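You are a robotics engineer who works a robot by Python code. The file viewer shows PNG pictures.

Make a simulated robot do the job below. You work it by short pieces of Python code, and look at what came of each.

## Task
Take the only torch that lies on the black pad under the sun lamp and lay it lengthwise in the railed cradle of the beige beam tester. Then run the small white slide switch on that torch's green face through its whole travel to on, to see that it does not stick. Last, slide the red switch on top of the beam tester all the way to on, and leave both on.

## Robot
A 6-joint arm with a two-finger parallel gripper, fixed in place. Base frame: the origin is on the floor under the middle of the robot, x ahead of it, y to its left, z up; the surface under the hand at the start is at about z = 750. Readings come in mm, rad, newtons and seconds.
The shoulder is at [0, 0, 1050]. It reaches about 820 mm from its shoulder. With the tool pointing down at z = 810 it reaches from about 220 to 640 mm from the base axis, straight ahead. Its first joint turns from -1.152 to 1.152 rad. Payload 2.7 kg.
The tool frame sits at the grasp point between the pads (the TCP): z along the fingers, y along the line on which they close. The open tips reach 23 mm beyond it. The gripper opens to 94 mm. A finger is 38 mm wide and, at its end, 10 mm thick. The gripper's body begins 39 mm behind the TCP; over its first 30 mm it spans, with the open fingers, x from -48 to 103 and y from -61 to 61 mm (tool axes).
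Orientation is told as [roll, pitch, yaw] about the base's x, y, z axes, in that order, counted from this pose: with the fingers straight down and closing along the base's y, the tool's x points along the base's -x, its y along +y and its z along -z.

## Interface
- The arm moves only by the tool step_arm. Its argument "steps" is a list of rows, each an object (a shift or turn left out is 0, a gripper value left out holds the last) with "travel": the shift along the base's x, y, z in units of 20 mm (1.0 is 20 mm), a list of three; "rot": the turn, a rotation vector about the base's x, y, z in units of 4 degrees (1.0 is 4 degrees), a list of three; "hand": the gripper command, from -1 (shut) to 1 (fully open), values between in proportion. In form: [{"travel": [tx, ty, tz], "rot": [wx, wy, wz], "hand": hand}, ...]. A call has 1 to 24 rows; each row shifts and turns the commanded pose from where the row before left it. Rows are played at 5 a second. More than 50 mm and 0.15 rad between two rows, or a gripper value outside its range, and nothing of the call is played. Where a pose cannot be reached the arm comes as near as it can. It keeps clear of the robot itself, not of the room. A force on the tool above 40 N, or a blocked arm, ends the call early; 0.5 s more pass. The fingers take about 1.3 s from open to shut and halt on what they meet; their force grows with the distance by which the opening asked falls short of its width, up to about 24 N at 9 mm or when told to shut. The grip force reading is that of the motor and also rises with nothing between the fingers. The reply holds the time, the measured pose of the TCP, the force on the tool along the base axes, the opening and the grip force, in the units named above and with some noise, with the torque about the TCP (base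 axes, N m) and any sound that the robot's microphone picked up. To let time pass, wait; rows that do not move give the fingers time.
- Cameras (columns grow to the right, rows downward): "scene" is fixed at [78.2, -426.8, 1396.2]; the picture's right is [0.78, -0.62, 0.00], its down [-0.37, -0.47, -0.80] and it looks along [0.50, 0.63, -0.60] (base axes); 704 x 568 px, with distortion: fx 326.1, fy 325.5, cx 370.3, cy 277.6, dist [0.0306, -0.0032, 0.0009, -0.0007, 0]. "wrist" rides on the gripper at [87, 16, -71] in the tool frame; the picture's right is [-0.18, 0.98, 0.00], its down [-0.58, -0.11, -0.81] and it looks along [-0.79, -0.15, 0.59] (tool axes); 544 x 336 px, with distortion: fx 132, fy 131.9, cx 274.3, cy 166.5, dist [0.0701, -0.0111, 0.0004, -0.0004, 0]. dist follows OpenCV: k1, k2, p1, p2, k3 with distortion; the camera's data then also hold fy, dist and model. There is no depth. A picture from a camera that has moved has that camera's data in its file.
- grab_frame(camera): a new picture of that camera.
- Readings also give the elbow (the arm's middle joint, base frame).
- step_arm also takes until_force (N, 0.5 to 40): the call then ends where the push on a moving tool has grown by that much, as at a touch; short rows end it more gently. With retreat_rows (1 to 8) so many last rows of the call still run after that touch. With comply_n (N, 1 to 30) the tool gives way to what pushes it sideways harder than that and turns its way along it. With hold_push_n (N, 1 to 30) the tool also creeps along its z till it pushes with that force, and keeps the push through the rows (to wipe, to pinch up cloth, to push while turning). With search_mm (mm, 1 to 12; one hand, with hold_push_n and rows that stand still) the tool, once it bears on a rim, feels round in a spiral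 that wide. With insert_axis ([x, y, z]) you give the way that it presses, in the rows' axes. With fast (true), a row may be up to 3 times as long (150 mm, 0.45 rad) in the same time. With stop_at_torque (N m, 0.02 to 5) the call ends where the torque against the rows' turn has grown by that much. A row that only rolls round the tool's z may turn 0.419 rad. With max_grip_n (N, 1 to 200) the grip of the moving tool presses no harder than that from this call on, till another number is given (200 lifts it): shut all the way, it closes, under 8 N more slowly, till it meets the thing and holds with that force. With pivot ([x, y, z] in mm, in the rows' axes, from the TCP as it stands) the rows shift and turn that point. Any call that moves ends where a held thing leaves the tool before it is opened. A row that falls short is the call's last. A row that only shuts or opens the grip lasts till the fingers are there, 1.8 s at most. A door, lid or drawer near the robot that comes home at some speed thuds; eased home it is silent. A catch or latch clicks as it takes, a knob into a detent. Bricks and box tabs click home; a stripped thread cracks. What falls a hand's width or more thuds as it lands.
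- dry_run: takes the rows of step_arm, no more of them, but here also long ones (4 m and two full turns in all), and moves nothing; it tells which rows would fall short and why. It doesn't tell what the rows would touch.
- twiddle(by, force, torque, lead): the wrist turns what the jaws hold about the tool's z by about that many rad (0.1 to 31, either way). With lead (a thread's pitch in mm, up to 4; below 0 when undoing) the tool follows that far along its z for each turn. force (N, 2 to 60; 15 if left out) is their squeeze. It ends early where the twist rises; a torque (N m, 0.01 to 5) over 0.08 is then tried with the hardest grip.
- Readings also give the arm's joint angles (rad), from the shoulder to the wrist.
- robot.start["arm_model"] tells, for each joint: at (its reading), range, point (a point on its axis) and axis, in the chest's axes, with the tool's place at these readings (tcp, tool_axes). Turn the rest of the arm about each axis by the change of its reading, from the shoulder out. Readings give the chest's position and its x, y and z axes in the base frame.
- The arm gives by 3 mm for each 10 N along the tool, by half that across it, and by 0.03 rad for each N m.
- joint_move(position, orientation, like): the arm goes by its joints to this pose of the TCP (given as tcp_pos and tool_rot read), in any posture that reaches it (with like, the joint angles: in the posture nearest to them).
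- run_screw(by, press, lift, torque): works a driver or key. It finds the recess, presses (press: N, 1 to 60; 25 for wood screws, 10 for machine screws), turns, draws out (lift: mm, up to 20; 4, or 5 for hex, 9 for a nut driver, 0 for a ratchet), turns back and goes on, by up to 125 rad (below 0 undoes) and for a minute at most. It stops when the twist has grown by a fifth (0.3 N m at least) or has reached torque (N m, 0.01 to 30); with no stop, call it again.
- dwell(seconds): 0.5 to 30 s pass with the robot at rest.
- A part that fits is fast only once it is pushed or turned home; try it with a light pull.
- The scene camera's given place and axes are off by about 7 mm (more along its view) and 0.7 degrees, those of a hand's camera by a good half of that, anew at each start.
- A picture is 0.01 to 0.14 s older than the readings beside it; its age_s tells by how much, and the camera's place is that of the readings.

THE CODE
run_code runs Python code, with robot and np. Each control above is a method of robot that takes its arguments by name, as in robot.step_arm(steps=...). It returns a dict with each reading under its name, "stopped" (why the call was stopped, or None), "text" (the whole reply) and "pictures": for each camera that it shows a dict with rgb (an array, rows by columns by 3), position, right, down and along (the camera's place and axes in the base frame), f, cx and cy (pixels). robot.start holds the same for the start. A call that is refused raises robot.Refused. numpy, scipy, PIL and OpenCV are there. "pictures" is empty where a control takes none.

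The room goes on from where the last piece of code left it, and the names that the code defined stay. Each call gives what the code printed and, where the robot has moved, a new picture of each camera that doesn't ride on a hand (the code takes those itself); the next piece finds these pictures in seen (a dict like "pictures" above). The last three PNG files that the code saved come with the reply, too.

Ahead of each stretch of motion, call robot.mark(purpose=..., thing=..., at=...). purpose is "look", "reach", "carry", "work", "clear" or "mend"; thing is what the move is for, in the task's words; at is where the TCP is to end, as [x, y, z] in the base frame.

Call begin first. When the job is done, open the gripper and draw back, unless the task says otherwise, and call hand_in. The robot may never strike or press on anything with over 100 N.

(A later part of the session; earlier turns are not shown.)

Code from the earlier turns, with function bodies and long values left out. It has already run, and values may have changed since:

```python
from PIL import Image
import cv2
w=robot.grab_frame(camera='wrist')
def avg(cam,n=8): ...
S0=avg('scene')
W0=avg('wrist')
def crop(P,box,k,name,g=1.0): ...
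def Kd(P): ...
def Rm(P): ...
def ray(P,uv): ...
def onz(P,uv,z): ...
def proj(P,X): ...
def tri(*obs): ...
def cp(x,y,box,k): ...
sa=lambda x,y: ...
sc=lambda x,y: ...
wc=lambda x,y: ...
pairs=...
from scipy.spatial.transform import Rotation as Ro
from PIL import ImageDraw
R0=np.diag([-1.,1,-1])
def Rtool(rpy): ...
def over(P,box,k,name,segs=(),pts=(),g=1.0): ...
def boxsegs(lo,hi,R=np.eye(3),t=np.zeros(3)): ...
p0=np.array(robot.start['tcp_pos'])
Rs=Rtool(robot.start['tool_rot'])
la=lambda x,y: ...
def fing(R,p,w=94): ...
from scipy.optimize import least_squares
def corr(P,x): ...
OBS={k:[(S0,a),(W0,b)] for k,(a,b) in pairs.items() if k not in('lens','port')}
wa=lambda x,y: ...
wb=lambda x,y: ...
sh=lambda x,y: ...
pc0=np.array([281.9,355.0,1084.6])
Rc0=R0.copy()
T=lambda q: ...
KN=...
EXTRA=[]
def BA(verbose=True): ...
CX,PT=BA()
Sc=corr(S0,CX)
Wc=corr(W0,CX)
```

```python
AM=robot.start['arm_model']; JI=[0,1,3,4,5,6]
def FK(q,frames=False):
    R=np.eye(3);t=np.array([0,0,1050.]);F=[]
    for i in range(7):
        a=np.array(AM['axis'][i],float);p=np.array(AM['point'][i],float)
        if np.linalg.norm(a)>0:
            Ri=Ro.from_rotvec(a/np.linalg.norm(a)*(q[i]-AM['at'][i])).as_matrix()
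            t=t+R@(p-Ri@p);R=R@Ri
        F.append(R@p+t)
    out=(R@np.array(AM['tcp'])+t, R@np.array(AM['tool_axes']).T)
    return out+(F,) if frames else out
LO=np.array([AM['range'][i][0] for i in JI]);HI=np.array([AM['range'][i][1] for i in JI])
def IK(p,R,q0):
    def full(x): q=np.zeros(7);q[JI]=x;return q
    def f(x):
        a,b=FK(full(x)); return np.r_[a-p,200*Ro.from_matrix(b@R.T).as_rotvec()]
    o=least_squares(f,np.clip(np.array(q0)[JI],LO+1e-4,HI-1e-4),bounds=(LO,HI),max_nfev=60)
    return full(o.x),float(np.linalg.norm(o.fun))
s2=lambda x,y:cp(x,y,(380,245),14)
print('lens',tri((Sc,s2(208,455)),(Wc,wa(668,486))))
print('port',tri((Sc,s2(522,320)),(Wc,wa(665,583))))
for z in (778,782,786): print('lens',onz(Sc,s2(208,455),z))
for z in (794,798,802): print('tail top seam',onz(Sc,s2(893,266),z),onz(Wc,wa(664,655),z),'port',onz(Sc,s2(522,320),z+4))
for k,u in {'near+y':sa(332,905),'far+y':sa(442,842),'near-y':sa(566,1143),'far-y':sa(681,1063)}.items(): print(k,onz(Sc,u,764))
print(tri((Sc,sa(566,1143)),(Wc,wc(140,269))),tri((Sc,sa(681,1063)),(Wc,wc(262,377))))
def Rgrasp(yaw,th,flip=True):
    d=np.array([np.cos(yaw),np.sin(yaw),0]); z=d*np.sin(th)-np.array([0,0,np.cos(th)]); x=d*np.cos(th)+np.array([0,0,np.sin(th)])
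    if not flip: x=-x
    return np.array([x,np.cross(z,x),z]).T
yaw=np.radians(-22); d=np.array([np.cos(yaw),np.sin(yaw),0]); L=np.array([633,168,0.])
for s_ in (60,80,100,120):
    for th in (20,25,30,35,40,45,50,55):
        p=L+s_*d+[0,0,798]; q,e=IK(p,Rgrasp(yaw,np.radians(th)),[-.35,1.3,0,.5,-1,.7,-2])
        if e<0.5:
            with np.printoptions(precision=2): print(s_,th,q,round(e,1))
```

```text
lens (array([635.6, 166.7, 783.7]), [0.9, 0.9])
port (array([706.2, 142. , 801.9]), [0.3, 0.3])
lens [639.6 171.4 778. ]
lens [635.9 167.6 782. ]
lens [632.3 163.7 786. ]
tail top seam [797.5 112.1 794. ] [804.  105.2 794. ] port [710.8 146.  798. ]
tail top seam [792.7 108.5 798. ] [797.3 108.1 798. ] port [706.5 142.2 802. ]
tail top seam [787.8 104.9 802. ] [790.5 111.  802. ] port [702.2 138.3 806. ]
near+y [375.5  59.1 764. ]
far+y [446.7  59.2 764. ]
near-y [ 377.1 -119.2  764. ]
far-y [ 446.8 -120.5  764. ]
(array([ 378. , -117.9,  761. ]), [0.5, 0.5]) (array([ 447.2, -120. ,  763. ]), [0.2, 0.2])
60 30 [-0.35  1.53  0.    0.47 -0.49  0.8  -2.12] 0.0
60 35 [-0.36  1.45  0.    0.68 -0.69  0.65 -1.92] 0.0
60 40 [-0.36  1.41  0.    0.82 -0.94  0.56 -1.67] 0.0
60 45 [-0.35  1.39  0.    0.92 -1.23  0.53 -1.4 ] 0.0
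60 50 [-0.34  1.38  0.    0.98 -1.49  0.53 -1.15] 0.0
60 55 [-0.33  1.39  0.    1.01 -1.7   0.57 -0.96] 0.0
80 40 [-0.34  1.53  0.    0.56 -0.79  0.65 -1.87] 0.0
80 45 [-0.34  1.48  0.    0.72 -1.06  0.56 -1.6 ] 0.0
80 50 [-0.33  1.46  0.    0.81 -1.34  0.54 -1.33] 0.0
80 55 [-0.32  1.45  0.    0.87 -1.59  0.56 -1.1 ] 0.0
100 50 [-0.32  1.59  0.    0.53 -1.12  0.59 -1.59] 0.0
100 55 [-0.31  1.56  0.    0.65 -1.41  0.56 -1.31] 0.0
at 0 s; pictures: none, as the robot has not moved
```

```python
def onplane(P,uv,p,n):
    o,v=ray(P,uv); return o+v*np.dot(np.array(p)-o,n)/np.dot(v,n)
toT=lambda X:Rc0.T@(X-pc0)
for k,u in {'body bl':(520,705),'body tl':(487,588),'body br':(716,665),'body tr':(690,550),'bulge br':(748,663),'bulge tr':(724,548),'rail bl':(550,775),'rail tl':(530,712),'rail tr':(718,672),'step l':(630,930),'step r':(755,900)}.items():
    print(k,[toT(onplane(Sc,sh(*u),pc0+[0,y,0],[0,1,0])) for y in (-42,-46,-50,-57)])
for k,u in {'rail front L':wa(195,715),'rail back L':wa(58,1028),'rail front R':wb(595,597),'rail back R':wb(772,945)}.items():
    print(k,[toT(onplane(Wc,u,pc0+[-x,0,0],[1,0,0])) for x in (24,26,28,30)])
def hand(R,p,w=94):
    h=w/2
    B=[((-19,-h-10,8),(19,-h,23)),((-19,h,8),(19,h+10,23)),((-19,-h-15,-30),(19,-h,8)),((-19,h,-30),(19,h+15,8)),((-27,-48,-59),(27,48,-39)),((-29,-48,-97),(29,48,-59)),((-48,-36,-97),(-29,36,-59)),((72,2,-98),(103,32,-64)),((-38,-38,-115),(38,38,-97))]
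    return sum([boxsegs(a,b,R,p) for a,b in B],[])
over(Sc,(160,90,280,230),8,'b.png',hand(Rc0,pc0),g=0.6)
```

```text
body bl [array([ 25.2, -42. , -56.7]), array([ 26.2, -46. , -58.1]), array([ 27.2, -50. , -59.5]), array([ 28.9, -57. , -61.9])]
body tl [array([ 25.1, -42. , -87.8]), array([ 26.1, -46. , -89. ]), array([ 27.1, -50. , -90.1]), array([ 28.9, -57. , -92.2])]
body br [array([-28.8, -42. , -56.2]), array([-27.5, -46. , -57.6]), array([-26.2, -50. , -58.9]), array([-23.9, -57. , -61.3])]
body tr [array([-29. , -42. , -87.6]), array([-27.7, -46. , -88.8]), array([-26.4, -50. , -90. ]), array([-24.2, -57. , -92.1])]
bulge br [array([-37.7, -42. , -54.9]), array([-36.4, -46. , -56.3]), array([-35. , -50. , -57.6]), array([-32.7, -57. , -60. ])]
bulge tr [array([-38.2, -42. , -86.4]), array([-36.9, -46. , -87.6]), array([-35.6, -50. , -88.8]), array([-33.2, -57. , -90.9])]
rail bl [array([ 22.6, -42. , -36.7]), array([ 23.6, -46. , -38.2]), array([ 24.6, -50. , -39.7]), array([ 26.4, -57. , -42.2])]
rail tl [array([ 23.2, -42. , -54.4]), array([ 24.2, -46. , -55.8]), array([ 25.2, -50. , -57.1]), array([ 26.9, -57. , -59.5])]
rail tr [array([-28.9, -42. , -54.2]), array([-27.6, -46. , -55.6]), array([-26.3, -50. , -57. ]), array([-24. , -57. , -59.4])]
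step l [array([ 12.8, -42. ,  11.6]), array([ 13.8, -46. ,   9.9]), array([ 14.9, -50. ,   8.2]), array([ 16.7, -57. ,   5.1])]
step r [array([-24.2, -42. ,  12.5]), array([-22.9, -46. ,  10.8]), array([-21.7, -50. ,   9. ]), array([-19.5, -57. ,   6. ])]
rail front L [array([ 24. , -47.4, -33.7]), array([ 26. , -45.4, -34.9]), array([ 28. , -43.4, -36. ]), array([ 30. , -41.4, -37.2])]
rail back L [array([ 24. , -47.4, -53.7]), array([ 26. , -45.4, -54.2]), array([ 28. , -43.4, -54.7]), array([ 30. , -41.4, -55.2])]
rail front R [array([ 24. ,  47.5, -34.9]), array([ 26. ,  46.3, -36. ]), array([ 28. ,  45.2, -37.1]), array([ 30. ,  44. , -38.3])]
rail back R [array([ 24. ,  47. , -53.7]), array([ 26. ,  45.8, -54.1]), array([ 28. ,  44.7, -54.6]), array([ 30. ,  43.5, -55.1])]
at 0 s; pictures: b.png
```

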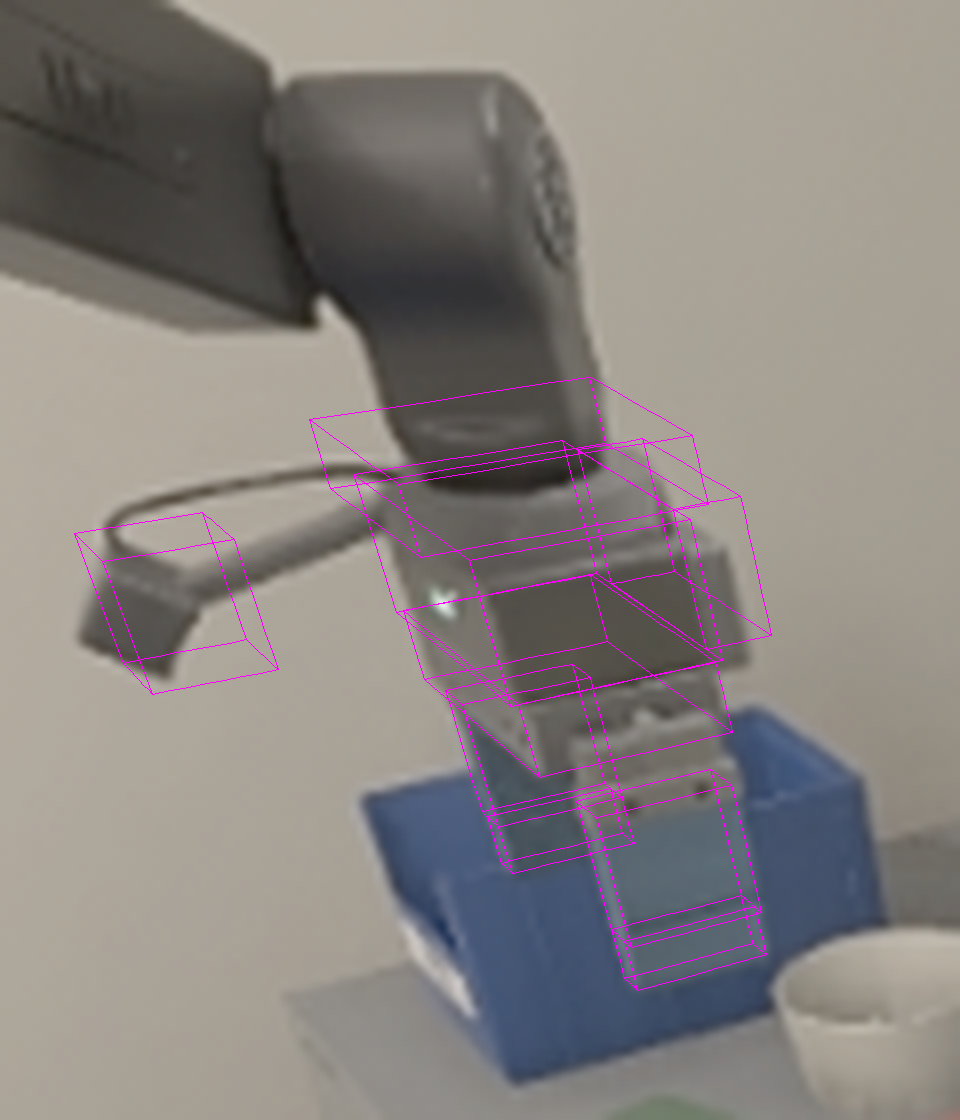

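```python
def rect(P,o,ex,ey,wd,ht,k,name=None,g=1.0):
    u,v=np.meshgrid(np.arange(int(wd*k))/k,np.arange(int(ht*k))/k)
    X=np.array(o,float)+u[...,None]*np.array(ex,float)+v[...,None]*np.array(ey,float)
    m=proj(P,X.reshape(-1,3)).reshape(u.shape+(2,)).astype(np.float32)
    a=cv2.remap(P['rgb'],m[...,0],m[...,1],cv2.INTER_CUBIC); a=(255*(a/255.)**g).astype(np.uint8)
    if name: Image.fromarray(a).save(name)
    return a
a=rect(Sc,(364,200,840),(0,-1,0),(0,0,-1),140,90,5); b=rect(Wc,(364,200,840),(0,-1,0),(0,0,-1),140,90,5)
Image.fromarray(np.vstack([a,b])).save('a.png')
a=rect(Sc,(430,285,868),(0,-1,0),(-1,0,0),95,70,7); b=rect(Wc,(430,285,868),(0,-1,0),(-1,0,0),95,70,7)
Image.fromarray(np.vstack([a,b])).save('b.png')
def rows_from(poses,hands=None):
    out=[]
    for i in range(1,len(poses)):
        r={'travel':((poses[i][0]-poses[i-1][0])/20).tolist(),'rot':(np.degrees(Ro.from_matrix(poses[i][1]@poses[i-1][1].T).as_rotvec())/4).tolist()}
        if hands is not None and hands[i-1] is not None: r['hand']=float(hands[i-1])
        out.append(r)
    return out
def ease(n,a=2):
    w=np.array([min(1,(i+1)/(a+1),(n-i)/(a+1)) for i in range(n)]); return np.r_[0,np.cumsum(w)/w.sum()]
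def bez(C,t):
    C=[np.array(c,float) for c in C]
    while len(C)>1: C=[(1-t)*C[i]+t*C[i+1] for i in range(len(C)-1)]
    return C[0]
def show(poses,q):
    for p,R in poses:
        q,e=IK(p,R,q); F=FK(q,True)[2]
        print(p,np.round(q[JI],2).tolist(),round(e,1),'wrist',F[5],'cam',p+R@[87,16,-71])
    return q
gv=np.array([-d[1],d[0],0])
poses=[(bez([pc0,(450,345,1040),(590,310,930),(660,262,852)],t),Ro.from_rotvec(-gv*np.radians(46)*t).as_matrix()@Ro.from_euler('z',158*t,degrees=True).as_matrix()@R0) for t in ease(23)]
show(poses,robot.start['joint angles']); rows=rows_from(poses)
print(max(np.linalg.norm(r['travel'])*20 for r in rows),max(np.radians(np.linalg.norm(r['rot'])*4) for r in rows))
print(robot.dry_run(steps=rows)['text'])
```

```text
[ 281.9  355.  1084.6] [-1.01, 0.36, 1.55, 0.0, 1.22, 1.01] 0.0 wrist [ 281.8  355.  1256.6] cam [ 194.9  371.  1155.6]
[ 289.9  354.5 1082.4] [-1.0, 0.38, 1.54, -0.01, 1.22, 0.96] 0.0 wrist [ 287.8  355.3 1254.4] cam [ 201.4  367.  1152.3]
[ 305.7  353.4 1077.8] [-0.98, 0.41, 1.52, -0.04, 1.21, 0.86] 0.0 wrist [ 299.5  355.9 1249.7] cam [ 214.9  358.9 1145.5]
[ 329.1  351.5 1070.2] [-0.95, 0.45, 1.49, -0.08, 1.19, 0.71] 0.0 wrist [ 316.8  356.4 1241.7] cam [ 236.1  346.3 1134.9]
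[ 352.1  349.2 1061.8] [-0.92, 0.49, 1.46, -0.12, 1.17, 0.57] 0.0 wrist [ 333.8  356.6 1232.6] cam [ 258.5  333.5 1123.9]
[ 374.6  346.6 1052.7] [-0.89, 0.54, 1.42, -0.16, 1.14, 0.43] 0.0 wrist [ 350.2  356.5 1222.6] cam [ 282.   320.6 1112.8]
[ 396.6  343.8 1042.9] [-0.86, 0.58, 1.39, -0.2, 1.12, 0.29] 0.0 wrist [ 366.2  356.  1211.8] cam [ 306.4  308.  1101.7]
[ 418.1  340.6 1032.6] [-0.84, 0.63, 1.36, -0.24, 1.09, 0.16] 0.0 wrist [ 381.8  355.2 1200.1] cam [ 331.6  295.8 1090.7]
[ 439.1  337.1 1021.8] [-0.82, 0.67, 1.33, -0.29, 1.06, 0.03] 0.0 wrist [ 396.8  354.2 1187.7] cam [ 357.5  284.2 1080.1]
[ 459.5  333.4 1010.5] [-0.79, 0.72, 1.29, -0.33, 1.03, -0.1] 0.0 wrist [ 411.3  352.8 1174.5] cam [ 383.7  273.3 1069.9]
[479.2 329.3 998.9] [-0.77, 0.77, 1.26, -0.37, 1.0, -0.22] 0.0 wrist [ 425.4  351.  1160.8] cam [ 410.1  263.5 1060.2]
[498.4 325.  986.9] [-0.75, 0.81, 1.23, -0.42, 0.97, -0.34] 0.0 wrist [ 438.8  349.  1146.5] cam [ 436.5  254.7 1051. ]
[516.9 320.4 974.7] [-0.73, 0.86, 1.19, -0.47, 0.95, -0.46] 0.0 wrist [ 451.7  346.7 1131.7] cam [ 462.7  247.2 1042.2]
[534.7 315.6 962.3] [-0.71, 0.91, 1.16, -0.52, 0.92, -0.58] 0.0 wrist [ 464.   344.1 1116.4] cam [ 488.3  241.  1034. ]
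[551.8 310.5 949.7] [-0.69, 0.96, 1.12, -0.57, 0.89, -0.69] 0.0 wrist [ 475.7  341.2 1100.8] cam [ 513.1  236.2 1026.1]
[568.2 305.2 937.1] [-0.67, 1.01, 1.08, -0.62, 0.87, -0.8] 0.0 wrist [ 486.8  338.1 1085. ] cam [ 537.   232.8 1018.6]
[583.8 299.7 924.4] [-0.66, 1.06, 1.05, -0.68, 0.84, -0.9] 0.0 wrist [ 497.2  334.6 1068.9] cam [ 559.7  230.7 1011.2]
[598.7 293.9 911.8] [-0.64, 1.11, 1.0, -0.73, 0.82, -1.01] 0.0 wrist [ 507.   330.9 1052.6] cam [ 581.1  230.1 1003.9]
[612.7 287.9 899.4] [-0.62, 1.16, 0.96, -0.79, 0.8, -1.11] 0.0 wrist [ 516.1  326.9 1036.3] cam [600.9 230.7 996.6]
[625.8 281.7 887.1] [-0.6, 1.21, 0.92, -0.85, 0.79, -1.21] 0.0 wrist [ 524.5  322.6 1019.9] cam [619.1 232.5 989.1]
[638.1 275.4 875.1] [-0.59, 1.27, 0.87, -0.91, 0.77, -1.31] 0.0 wrist [ 532.1  318.1 1003.6] cam [635.5 235.4 981.2]
[649.5 268.8 863.4] [-0.57, 1.32, 0.82, -0.97, 0.76, -1.41] 0.0 wrist [539.1 313.3 987.4] cam [650.1 239.2 972.8]
[656.6 264.3 855.7] [-0.56, 1.35, 0.79, -1.0, 0.75, -1.47] 0.0 wrist [543.2 310.  976.7] cam [658.7 242.1 967. ]
[660. 262. 852.] [-0.56, 1.37, 0.77, -1.02, 0.75, -1.5] 0.0 wrist [545.2 308.3 971.4] cam [662.7 243.7 963.9]
24.697509149140128 0.13675965981406538
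every row is in reach
at 0 s; pictures: scene, a.png, b.png
```

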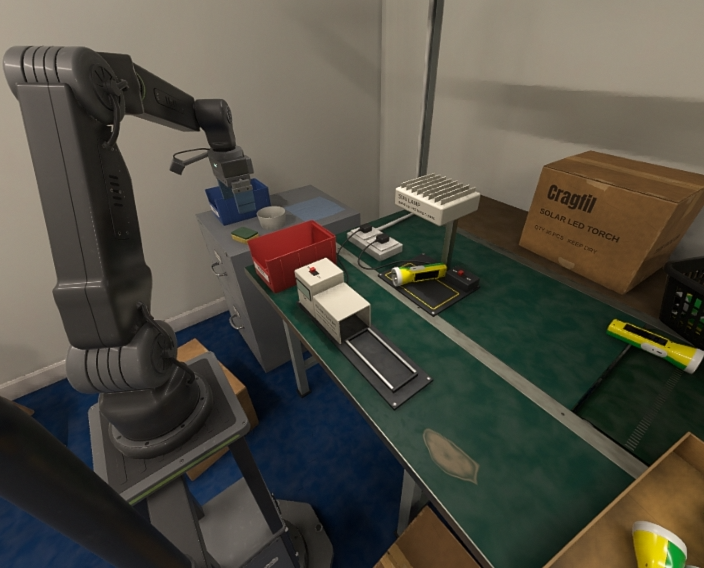

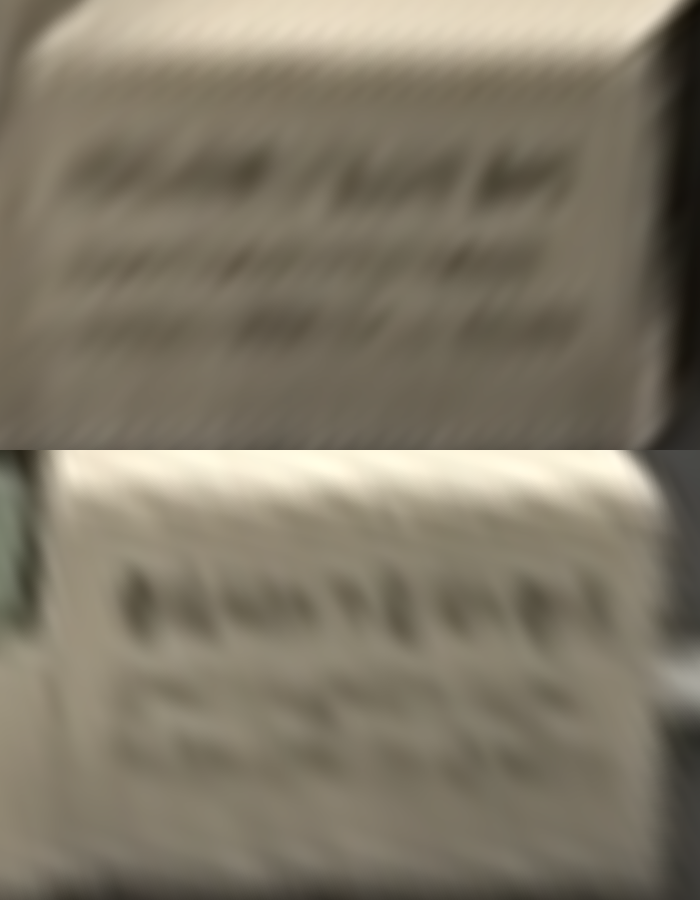

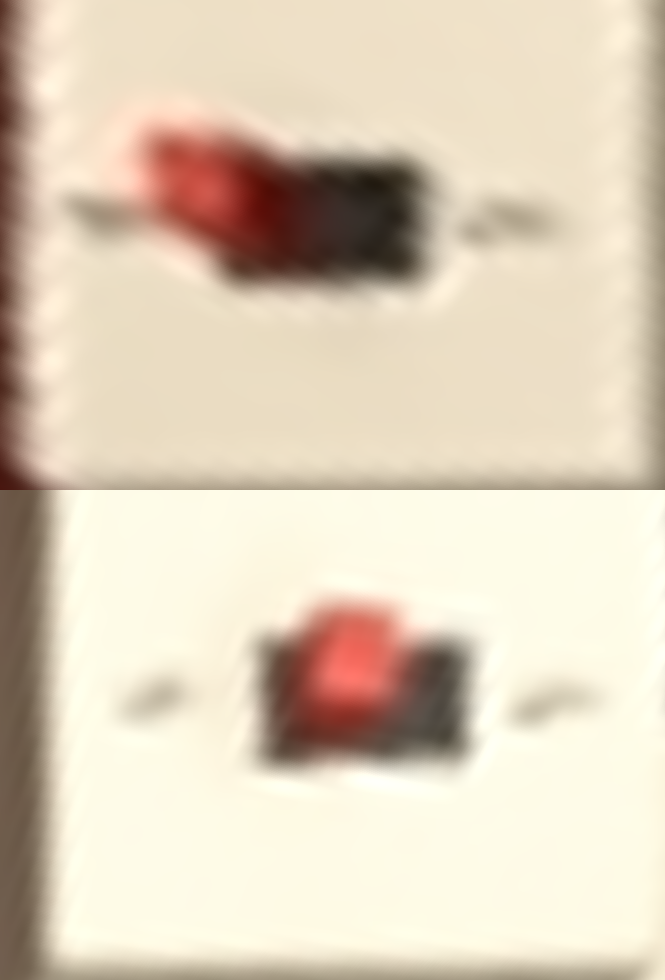

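```python
print('bin',tri((Sc,sa(275,380)),(Wc,wc(1097,530))),'plug',tri((Sc,sa(515,383)),(Wc,wc(1090,615))))
def handpts(w=94):
    return np.concatenate([np.linspace(a,b,7) for a,b in hand(np.eye(3),np.zeros(3),w)+boxsegs((-33,-33,-205),(33,33,-110))])
OB={'lamp':((652,33,1005),(808,208,1072)),'bin':((350,340,750),(590,500,868)),'box':((362,193,750),(463,279,870)),'hood':((363,69,750),(463,194,836)),'red':((388,232,860),(404,250,882)),'table':((340,-600,700),(1100,600,756)),'sock':((650,270,750),(750,440,810))}
def clear(poses,w=94,ob=None):
    H=handpts(w); out={}
    for k,(a,b) in (ob or OB).items():
        m=[]
        for p,R in poses:
            X=H@R.T+p; D=np.maximum(np.array(a)-X,X-np.array(b)); m.append(np.min(np.linalg.norm(np.maximum(D,0),axis=1)+np.minimum(D.max(1),0)))
        out[k]=(round(float(min(m))),int(np.argmin(m)))
    return out
print(clear(poses))
```

```text
bin (array([549.5, 365. , 871.5]), [1.3, 1.3]) plug (array([740. , 351.1, 806.2]), [2.7, 2.7])
{'lamp': (21, 21), 'bin': (11, 22), 'box': (60, 13), 'hood': (119, 15), 'red': (100, 12), 'table': (66, 23), 'sock': (12, 23)}
at 0 s; pictures: none, as the robot has not moved
```

```python
OB['bin']=((350,360,750),(556,500,874)); OB['sock']=((670,305,750),(770,470,810))
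def st(r):
    global LAST
    LAST=r; print(r['text']); return r
def snap():
    a=avg('scene',6);a['cam']='s';b=avg('wrist',6);b['cam']='w';return a,b
robot.mark(purpose='reach',thing='torch on the black pad',at=poses[-1][0].tolist())
r=st(robot.step_arm(steps=rows)); CMD=poses[-1]
S1,W1=snap(); r1=r
crop(W1,(0,0,544,336),2,'a.png')
u=proj(corr(W1,CX),[710,140,780])[0]; print(u)
crop(W1,(int(u[0])-70,max(0,int(u[1])-80),int(u[0])+70,int(u[1])+80),7,'b.png')
```

```text
clock: 5.0
tcp_pos: [660.7, 261.7, 851.2]
tool_rot: [0.001, 0.802, 2.757]
contact_force: [0.1, 1.1, 0.3]
ft_torque: [0.0, 0.03, -0.02]
gripper_width: 93.9
finger_force: 0.0
joint angles: [-0.553, 1.37, 0.0, 0.777, -1.026, 0.745, -1.501]
elbow: [269.6, 168.0, 1087.4]
joints allow a turn about the tool's z of: [4.538, -1.396]
chest position: [-0.2, -0.5, 1050.2]
chest axes: [[1.0, 0.0, 0.0], [0.0, 1.0, 0.0], [0.0, 0.0, 1.0]]
[360.   58.3]
at 5 s; pictures: scene, a.png, b.png
```

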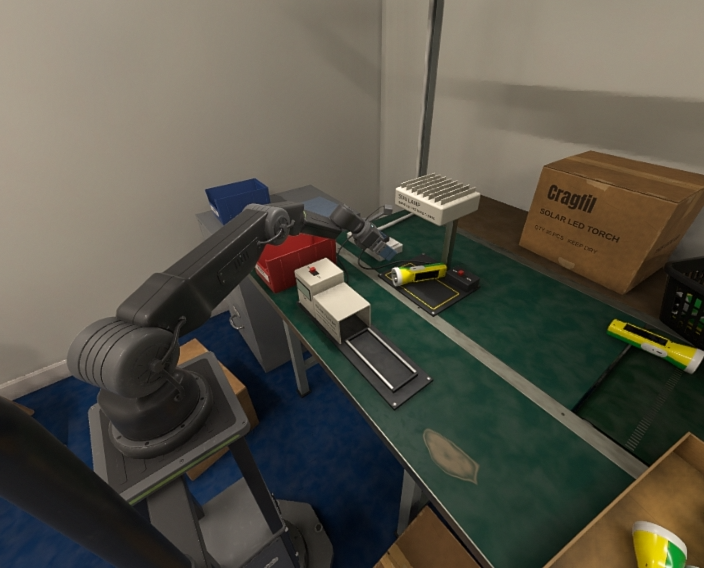

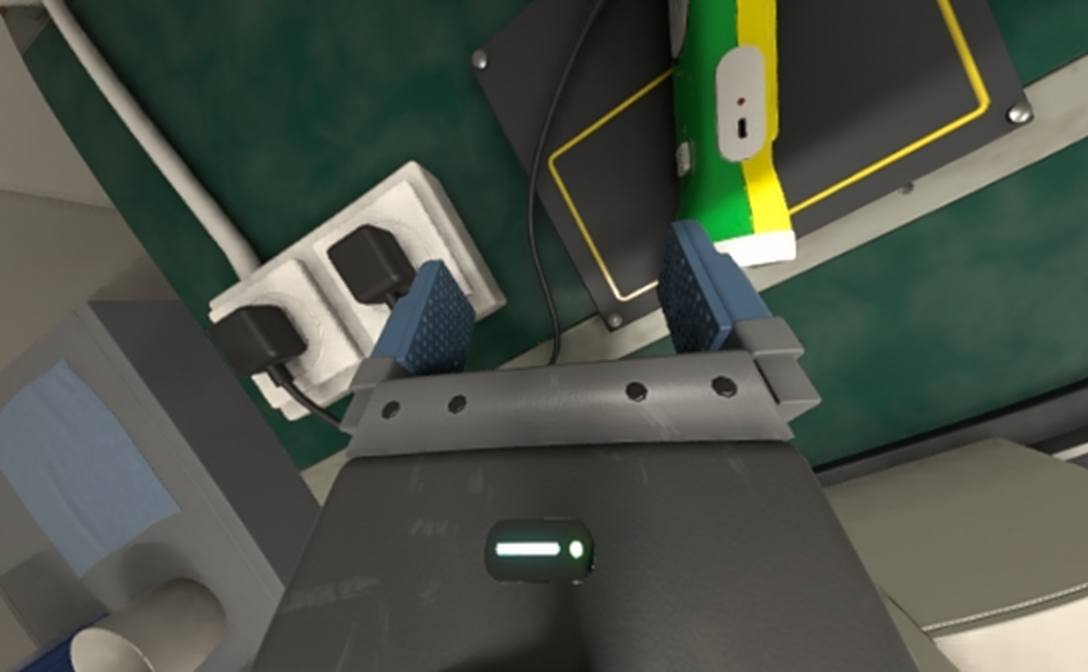

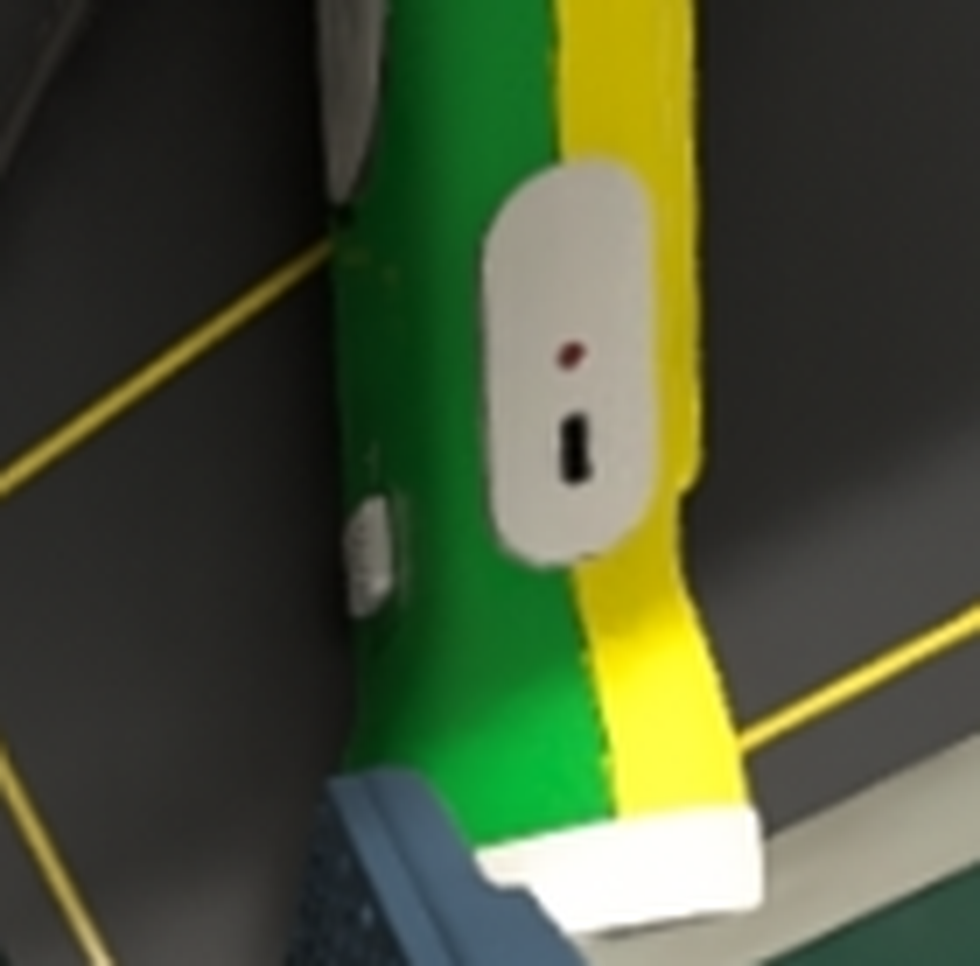

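```python
crop(W1,(225,0,405,180),6,'a.png',0.6)
crop(W1,(404,0,544,140),6,'b.png',0.7)
crop(W1,(325,45,365,105),18,'c.png',0.5)
```

```text
at 5 s; pictures: a.png, b.png, c.png
```

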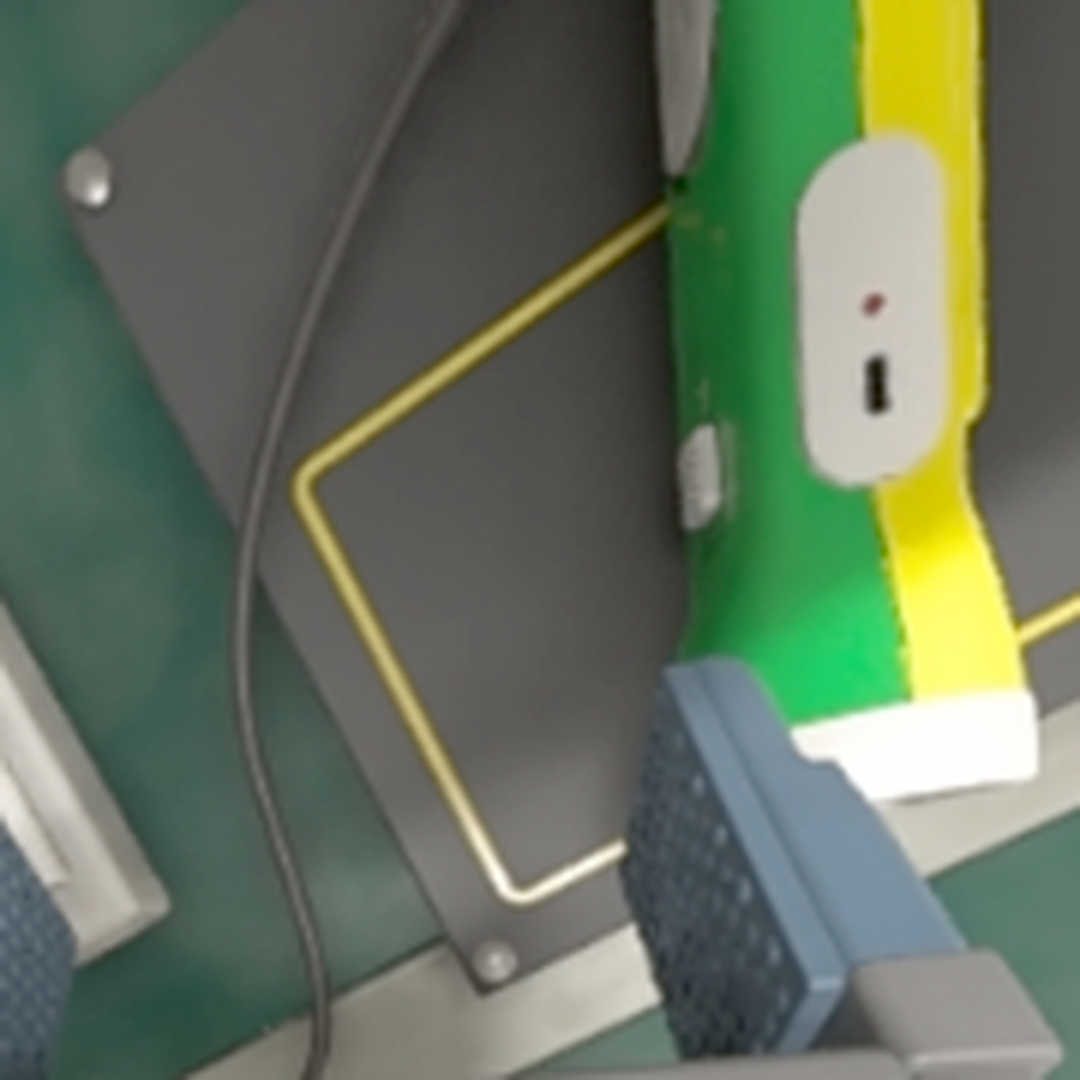

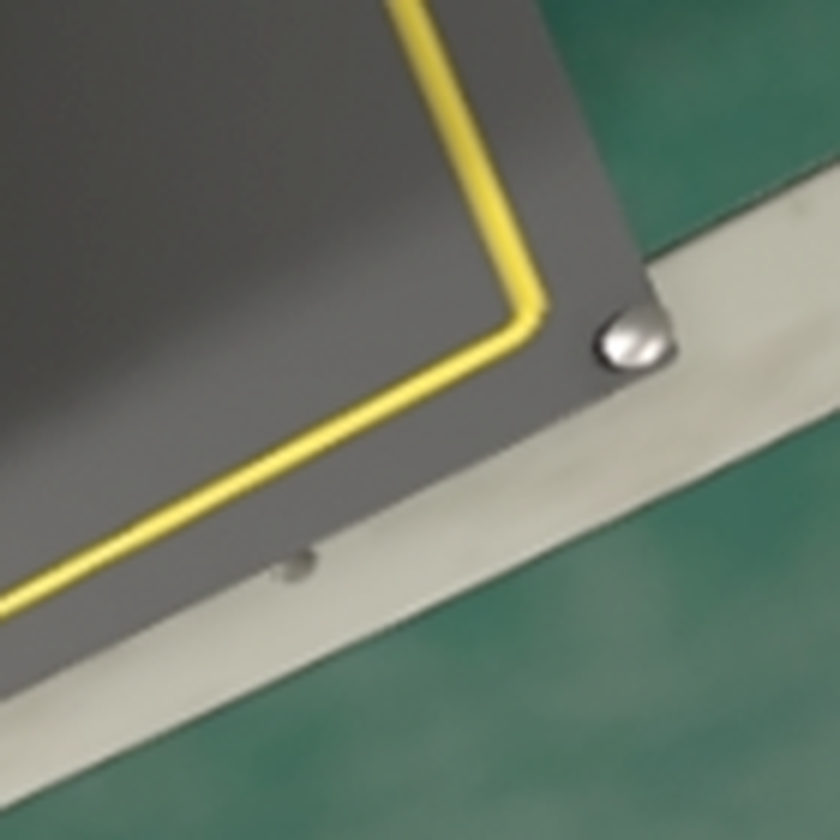

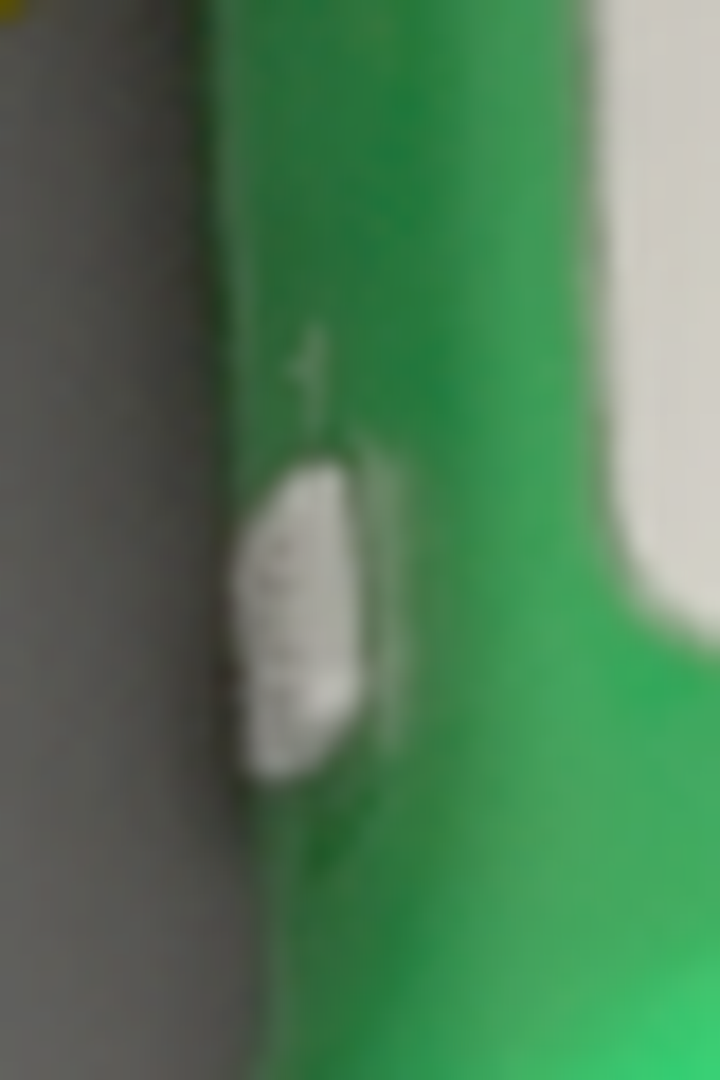

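```python
a1=lambda x,y:cp(x,y,(225,0),6); b1=lambda x,y:cp(x,y,(404,0),6); c1=lambda x,y:cp(x,y,(325,45),18)
OBS['pad screw near +y'].append((W1,a1(493,961))); OBS['pad screw far +y'].append((W1,a1(89,180)))
OBS['pad screw near -y']=[(S0,sc(632,828)),(W1,b1(634,340))]
OBS['yl near -y']=[(S0,sc(636,792)),(W1,b1(531,317))]
OBS['yl near +y']=[(S0,sc(154,452)),(W1,a1(517,897)),(W0,wa(772,450))]
OBS['yl far +y']=[(S0,sc(402,332)),(W1,a1(301,485)),(W0,wa(823,560))]
OBS['usb']=[(S0,s2(481,328)),(W1,a1(877,385))]
KN=[k for i,k in enumerate(KN) if i not in (4,5)]
EXTRA=[lambda p:[(p[k][2]-p['pad screw near +y'][2])/0.3 for k in('pad screw far +y','pad screw near -y')],lambda p:[(p[k][2]-p['yl near +y'][2])/0.3 for k in('yl far +y','yl near -y')],
 lambda p:[(p['screw near -y'][2]-p['screw far -y'][2])/0.3,(p['hood near'][2]-p['hood far'][2])/1,(p['box near -y'][2]-p['box far +y'][2])/1,(p['box near +y'][2]-p['box far +y'][2])/1]]
CX,PT=BA(); Sc=corr(S0,CX);Wc=corr(W0,CX);W1c=corr(W1,CX)
zu=PT['usb'][2]
for k,u in {'plate rear':a1(885,133),'led':a1(874,304),'usb':a1(877,385),'plate front':a1(868,487),'plateL':a1(803,330),'plateR':a1(947,310)}.items(): print(k,onz(W1c,u,zu))
for k,u in {'seam0':a1(859,2),'seam1':a1(864,130),'seam2':a1(875,495)}.items(): print(k,onz(W1c,u,zu-1.5))
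print('tail',onz(Sc,s2(893,266),zu-5))
rect(W1c,(600,220,zu),(1,0,0),(0,-1,0),200,140,5,'a.png',0.7)
```

```text
scene [-0.23 -0.46  0.13] [-2.85  4.42 -1.07] wrist [-0.2   0.12 -0.23] [-3.23  2.04  3.86] cost 13.967696854397115
screw near -y [ 357.9 -143.9  752.9] [0.0, 0.0]
screw far -y [ 462.5 -144.1  752.9] [0.0, 0.1]
hood near [363.2  68.6 833.3] [0.3, 0.8]
hood far [460.5  70.7 834.2] [0.2, 0.3]
box near -y [361.6 193.3 867.3] [0.4, 0.2]
box near +y [360.9 278.4 868.3] [0.1, 0.1]
box far +y [461.5 278.6 868.3] [0.4, 0.2]
red [395.1 240.9 879.7] [0.0, 0.0]
pad screw near +y [633.6 236.2 753.4] [0.1, 0.2, 0.1]
pad screw far +y [834.2 236.  753.4] [0.1, 0.3, 0.1]
lamp red [801.2  47.6 793.4] [0.1, 0.2]
pad screw near -y [633.   -0.3 753.5] [0.2, 0.1]
yl near -y [645.4  10.6 752.6] [0.0, 0.0]
yl near +y [645.1 223.7 752.6] [0.3, 0.1, 0.4]
yl far +y [756.2 224.6 752.6] [0.3, 0.1, 0.9]
usb [694.6 144.9 801.1] [0.0, 0.0]
[(-0.0, -0.4), (0.3, 1.3), (-0.1, -0.8), (-0.5, 1.1), (0.3, 0.0), (-0.2, 0.2), (-0.2, -0.1)]
plate rear [725.7 131.6 801.1]
led [705.4 141.1 801.1]
usb [694.6 144.9 801.1]
plate front [681.5 151.5 801.1]
plateL [708.2 150.9 801.1]
plateR [698.6 133.1 801.1]
seam0 [744.  127.4 799.6]
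seam1 [728.5 132.8 799.6]
seam2 [680.  150.2 799.6]
tail [790.9 108.3 796.1]
at 5 s; pictures: a.png
```

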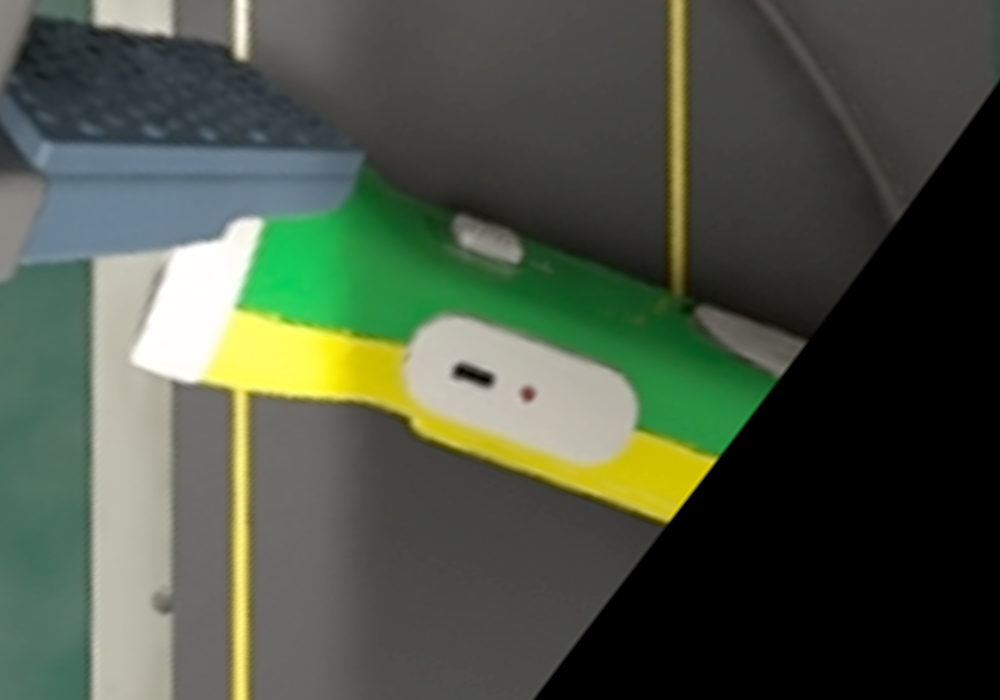

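```python
def sect(s,a,b,n=2):
    t=np.linspace(0,2*np.pi,41); return np.c_[np.full(41,s),a*np.sign(np.cos(t))*np.abs(np.cos(t))**(2/n),b*np.sign(np.sin(t))*np.abs(np.sin(t))**(2/n)]
def torchsegs(Rt,pt):
    S_=[sect(0,27.5,27.5),sect(14,28,28),sect(46,16,21.5,3.5),sect(110,16,21.5,3.5),sect(168,15.5,21,3.5)]
    return [s@Rt.T+pt for s in S_]
yaw=np.radians(-20.7); Rt=Ro.from_euler('ZY',[yaw,np.radians(2.3)]).as_matrix()
pt=PT['usb']-Rt@[64,0,23]; print(pt)
over(W1c,(305,0,415,150),7,'a.png',torchsegs(Rt,pt),g=0.6)
over(Sc,(380,245,460,300),14,'b.png',torchsegs(Rt,pt),g=0.8)
for k,u in {'knob base rear top':c1(345,462),'knob base front top':c1(362,700),'knob face front bottom':c1(255,778),'knob face rear bottom':c1(232,565),'slot front':c1(320,870),'off':c1(310,370),'oval front':a1(675,175)}.items():
    print(k,[Rt.T@(onplane(W1c,u,pt+Rt@[0,g_,0],Rt[:,1])-pt) for g_ in (14,16,18,20)])
for k,u in {'panel fb':s2(492,503),'panel ft':s2(497,405),'panel rt':s2(828,355),'panel rb':s2(815,455)}.items():
    print(k,[Rt.T@(onplane(Sc,u,pt+Rt@[0,g_,0],Rt[:,1])-pt) for g_ in (-15,-17,-19)])
```

```text
[633.9 167.9 780.7]
knob base rear top [array([76.6, 14. , -2.6]), array([74.1, 16. ,  2.7]), array([71.6, 18. ,  7.9]), array([69.2, 20. , 13.1])]
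knob base front top [array([62. , 14. , -2.1]), array([60. , 16. ,  3.1]), array([57.9, 18. ,  8.3]), array([55.9, 20. , 13.5])]
knob face front bottom [array([ 66.1,  14. , -21.3]), array([ 63.9,  16. , -15.5]), array([61.7, 18. , -9.8]), array([59.6, 20. , -4. ])]
knob face rear bottom [array([ 81.4,  14. , -23. ]), array([ 78.8,  16. , -17.2]), array([ 76.2,  18. , -11.4]), array([73.6, 20. , -5.6])]
slot front [array([ 55.2,  14. , -10.6]), array([53.3, 16. , -5.2]), array([51.5, 18. ,  0.3]), array([49.6, 20. ,  5.7])]
off [array([84.8, 14. , -7.2]), array([82.1, 16. , -1.9]), array([79.4, 18. ,  3.5]), array([76.7, 20. ,  8.8])]
oval front [array([128.9,  14. , -14.9]), array([124.9,  16. ,  -9.3]), array([120.9,  18. ,  -3.8]), array([116.9,  20. ,   1.8])]
panel fb [array([ 64.9, -15. , -15.3]), array([ 63.8, -17. , -13.6]), array([ 62.7, -19. , -11.9])]
panel ft [array([ 62.7, -15. ,  12.5]), array([ 61.6, -17. ,  14.1]), array([ 60.5, -19. ,  15.6])]
panel rt [array([144.8, -15. ,  11.2]), array([143.5, -17. ,  12.8]), array([142.2, -19. ,  14.4])]
panel rb [array([146.4, -15. , -17.4]), array([145.1, -17. , -15.7]), array([143.8, -19. , -14. ])]
at 5 s; pictures: a.png, b.png
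```

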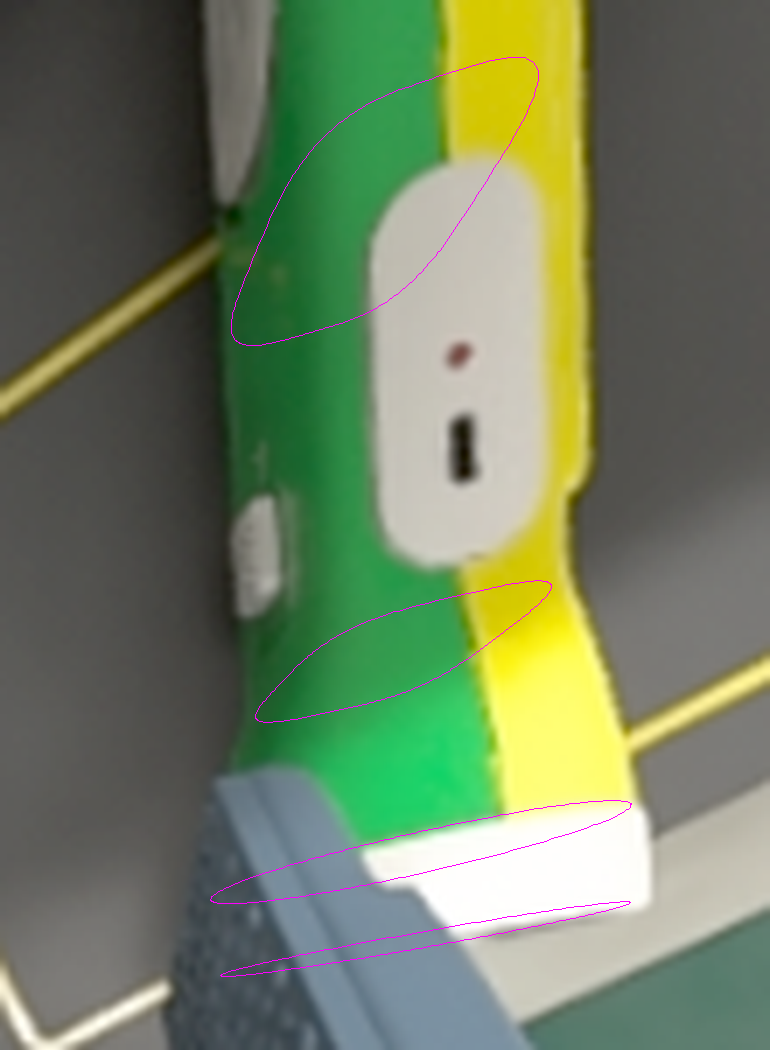

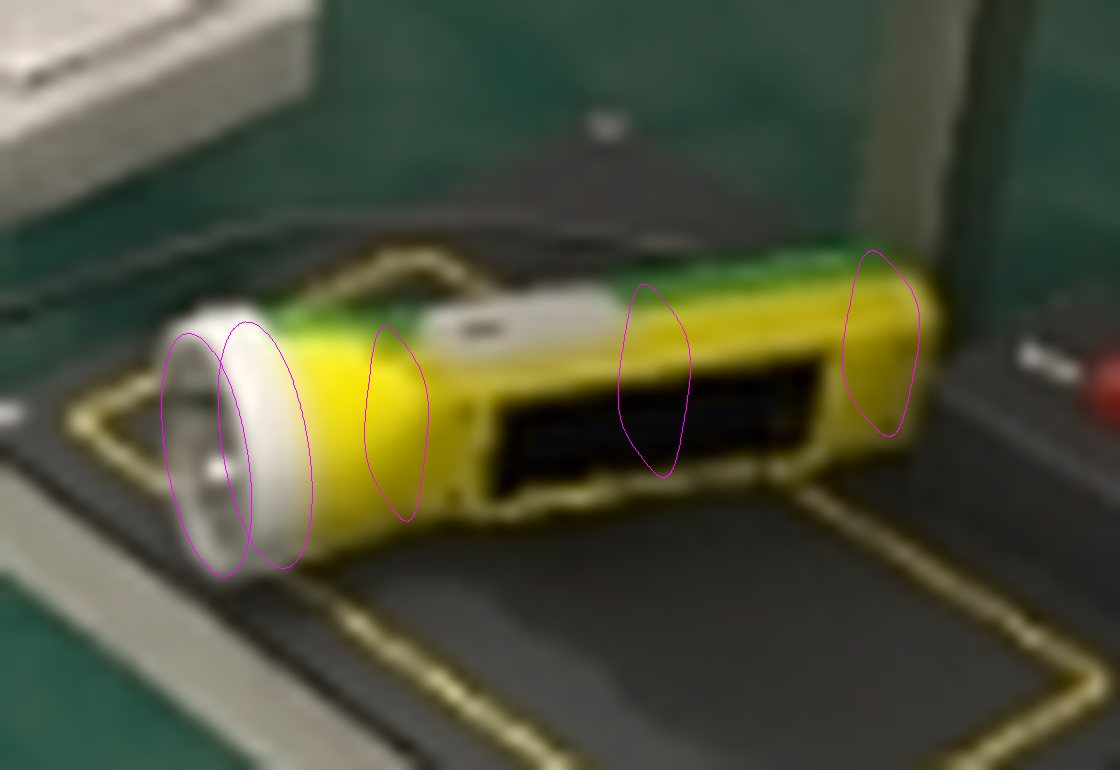

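```python
def pose(r): return np.array(r['tcp_pos'],float),Rtool(r['tool_rot'])
def hand(R,p,w=94):
    h=w/2
    B=[((-19,-h-10,8),(19,-h,23)),((-19,h,8),(19,h+10,23)),((-19,-h-14,-30),(19,-h,8)),((-19,h,-30),(19,h+14,8)),((-25,-47,-57),(25,47,-37)),((-27,-48,-90),(27,48,-57)),((-48,-30,-86),(-27,30,-52)),((72,-2,-94),(103,30,-64)),((-36,-36,-107),(36,36,-90))]
    return sum([boxsegs(a,b,R,p) for a,b in B],[])
p1,R1=pose(r1); S1c=corr(S1,CX)
over(S1c,(320,190,410,275),11,'a.png',g=0.6)
over(S1c,(320,190,410,275),11,'b.png',hand(R1,p1),g=0.6)
for z in (1000,1005,1010): print([onz(Sc,la(*u),z) for u in ((152,388),(598,610),(975,447))])
def torchsegs(Rt,pt):
    S_=[sect(0,29,29),sect(14,29.5,29.5),sect(50,17,23,4.5),sect(110,17,23,4.5),sect(170,16.5,22.5,4.5)]+[np.array(b) for b in boxsegs((60,16.5,-4.5),(74,20,4.5))]
    return [s@Rt.T+pt for s in S_]
Rt=Ro.from_euler('ZY',[yaw,np.radians(2.4)]).as_matrix(); pt=np.array([633.6,167.0,781.6])
over(W1c,(305,0,415,150),7,'c.png',torchsegs(Rt,pt),g=0.6)
d=np.array([np.cos(yaw),np.sin(yaw),0]); gv=np.array([-d[1],d[0],0]); L=pt*[1,1,0]
for s_ in (82,85):
  for th in (35,36,37,38,39,40,42):
    p=L+s_*d+[0,0,805]; R=Rgrasp(yaw,np.radians(th)); q,e=IK(p,R,[-.35,1.3,0,.5,-1,.7,-2])
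    print(s_,th,np.round(q[JI],2).tolist(),round(e,1),robot.dry_run(steps=rows_from([CMD,(p,R)]))['text'][:150])
```

```text
[array([ 668.6,  217. , 1000. ]), array([ 666.8,   45.8, 1000. ]), array([ 817.4,   44.8, 1000. ])]
[array([ 661. ,  208.8, 1005. ]), array([ 659.2,   39.8, 1005. ]), array([ 807.9,   38.8, 1005. ])]
[array([ 653.5,  200.6, 1010. ]), array([ 651.7,   33.7, 1010. ]), array([ 798.5,   32.8, 1010. ])]
82 35 [-0.34, 1.64, 0.26, -0.53, 0.81, -2.16] 2.7 would fall short: row 1 (row 1: the arm is stretched; short by 9.0 mm and 0.017 rad; no clear posture reaches the last pose from here; it does with th
82 36 [-0.34, 1.64, 0.26, -0.55, 0.81, -2.14] 1.2 every row is in reach
82 37 [-0.34, 1.62, 0.33, -0.59, 0.77, -2.1] 0.0 every row is in reach
82 38 [-0.34, 1.57, 0.43, -0.65, 0.71, -2.03] 0.0 every row is in reach
82 39 [-0.34, 1.54, 0.5, -0.71, 0.67, -1.97] 0.0 every row is in reach
82 40 [-0.34, 1.53, 0.55, -0.76, 0.64, -1.92] 0.0 every row is in reach
82 42 [-0.34, 1.5, 0.63, -0.87, 0.6, -1.81] 0.0 every row is in reach
85 35 [-0.34, 1.64, 0.26, -0.53, 0.81, -2.16] 4.6 would fall short: row 1 (row 1: the arm is stretched; short by 17.0 mm and 0.017 rad; no clear posture reaches the last pose from here; it does with t
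85 36 [-0.34, 1.64, 0.26, -0.55, 0.8, -2.14] 3.2 would fall short: row 1 (row 1: the arm is stretched; short by 10.0 mm and 0.017 rad; no clear posture reaches the last pose from here; it does with t
85 37 [-0.34, 1.65, 0.27, -0.58, 0.79, -2.12] 1.7 would fall short: row 1 (row 1: the arm is stretched; short by 5.0 mm and 0.0 rad; no clear posture reaches the last pose from here; it does with the 
85 38 [-0.34, 1.65, 0.27, -0.6, 0.78, -2.1] 0.3 every row is in reach
85 39 [-0.34, 1.59, 0.41, -0.67, 0.71, -2.02] 0.0 every row is in reach
85 40 [-0.34, 1.56, 0.48, -0.73, 0.67, -1.96] 0.0 every row is in reach
85 42 [-0.34, 1.52, 0.57, -0.84, 0.62, -1.85] 0.0 every row is in reach
at 5 s; pictures: scene, a.png, b.png, c.png
```

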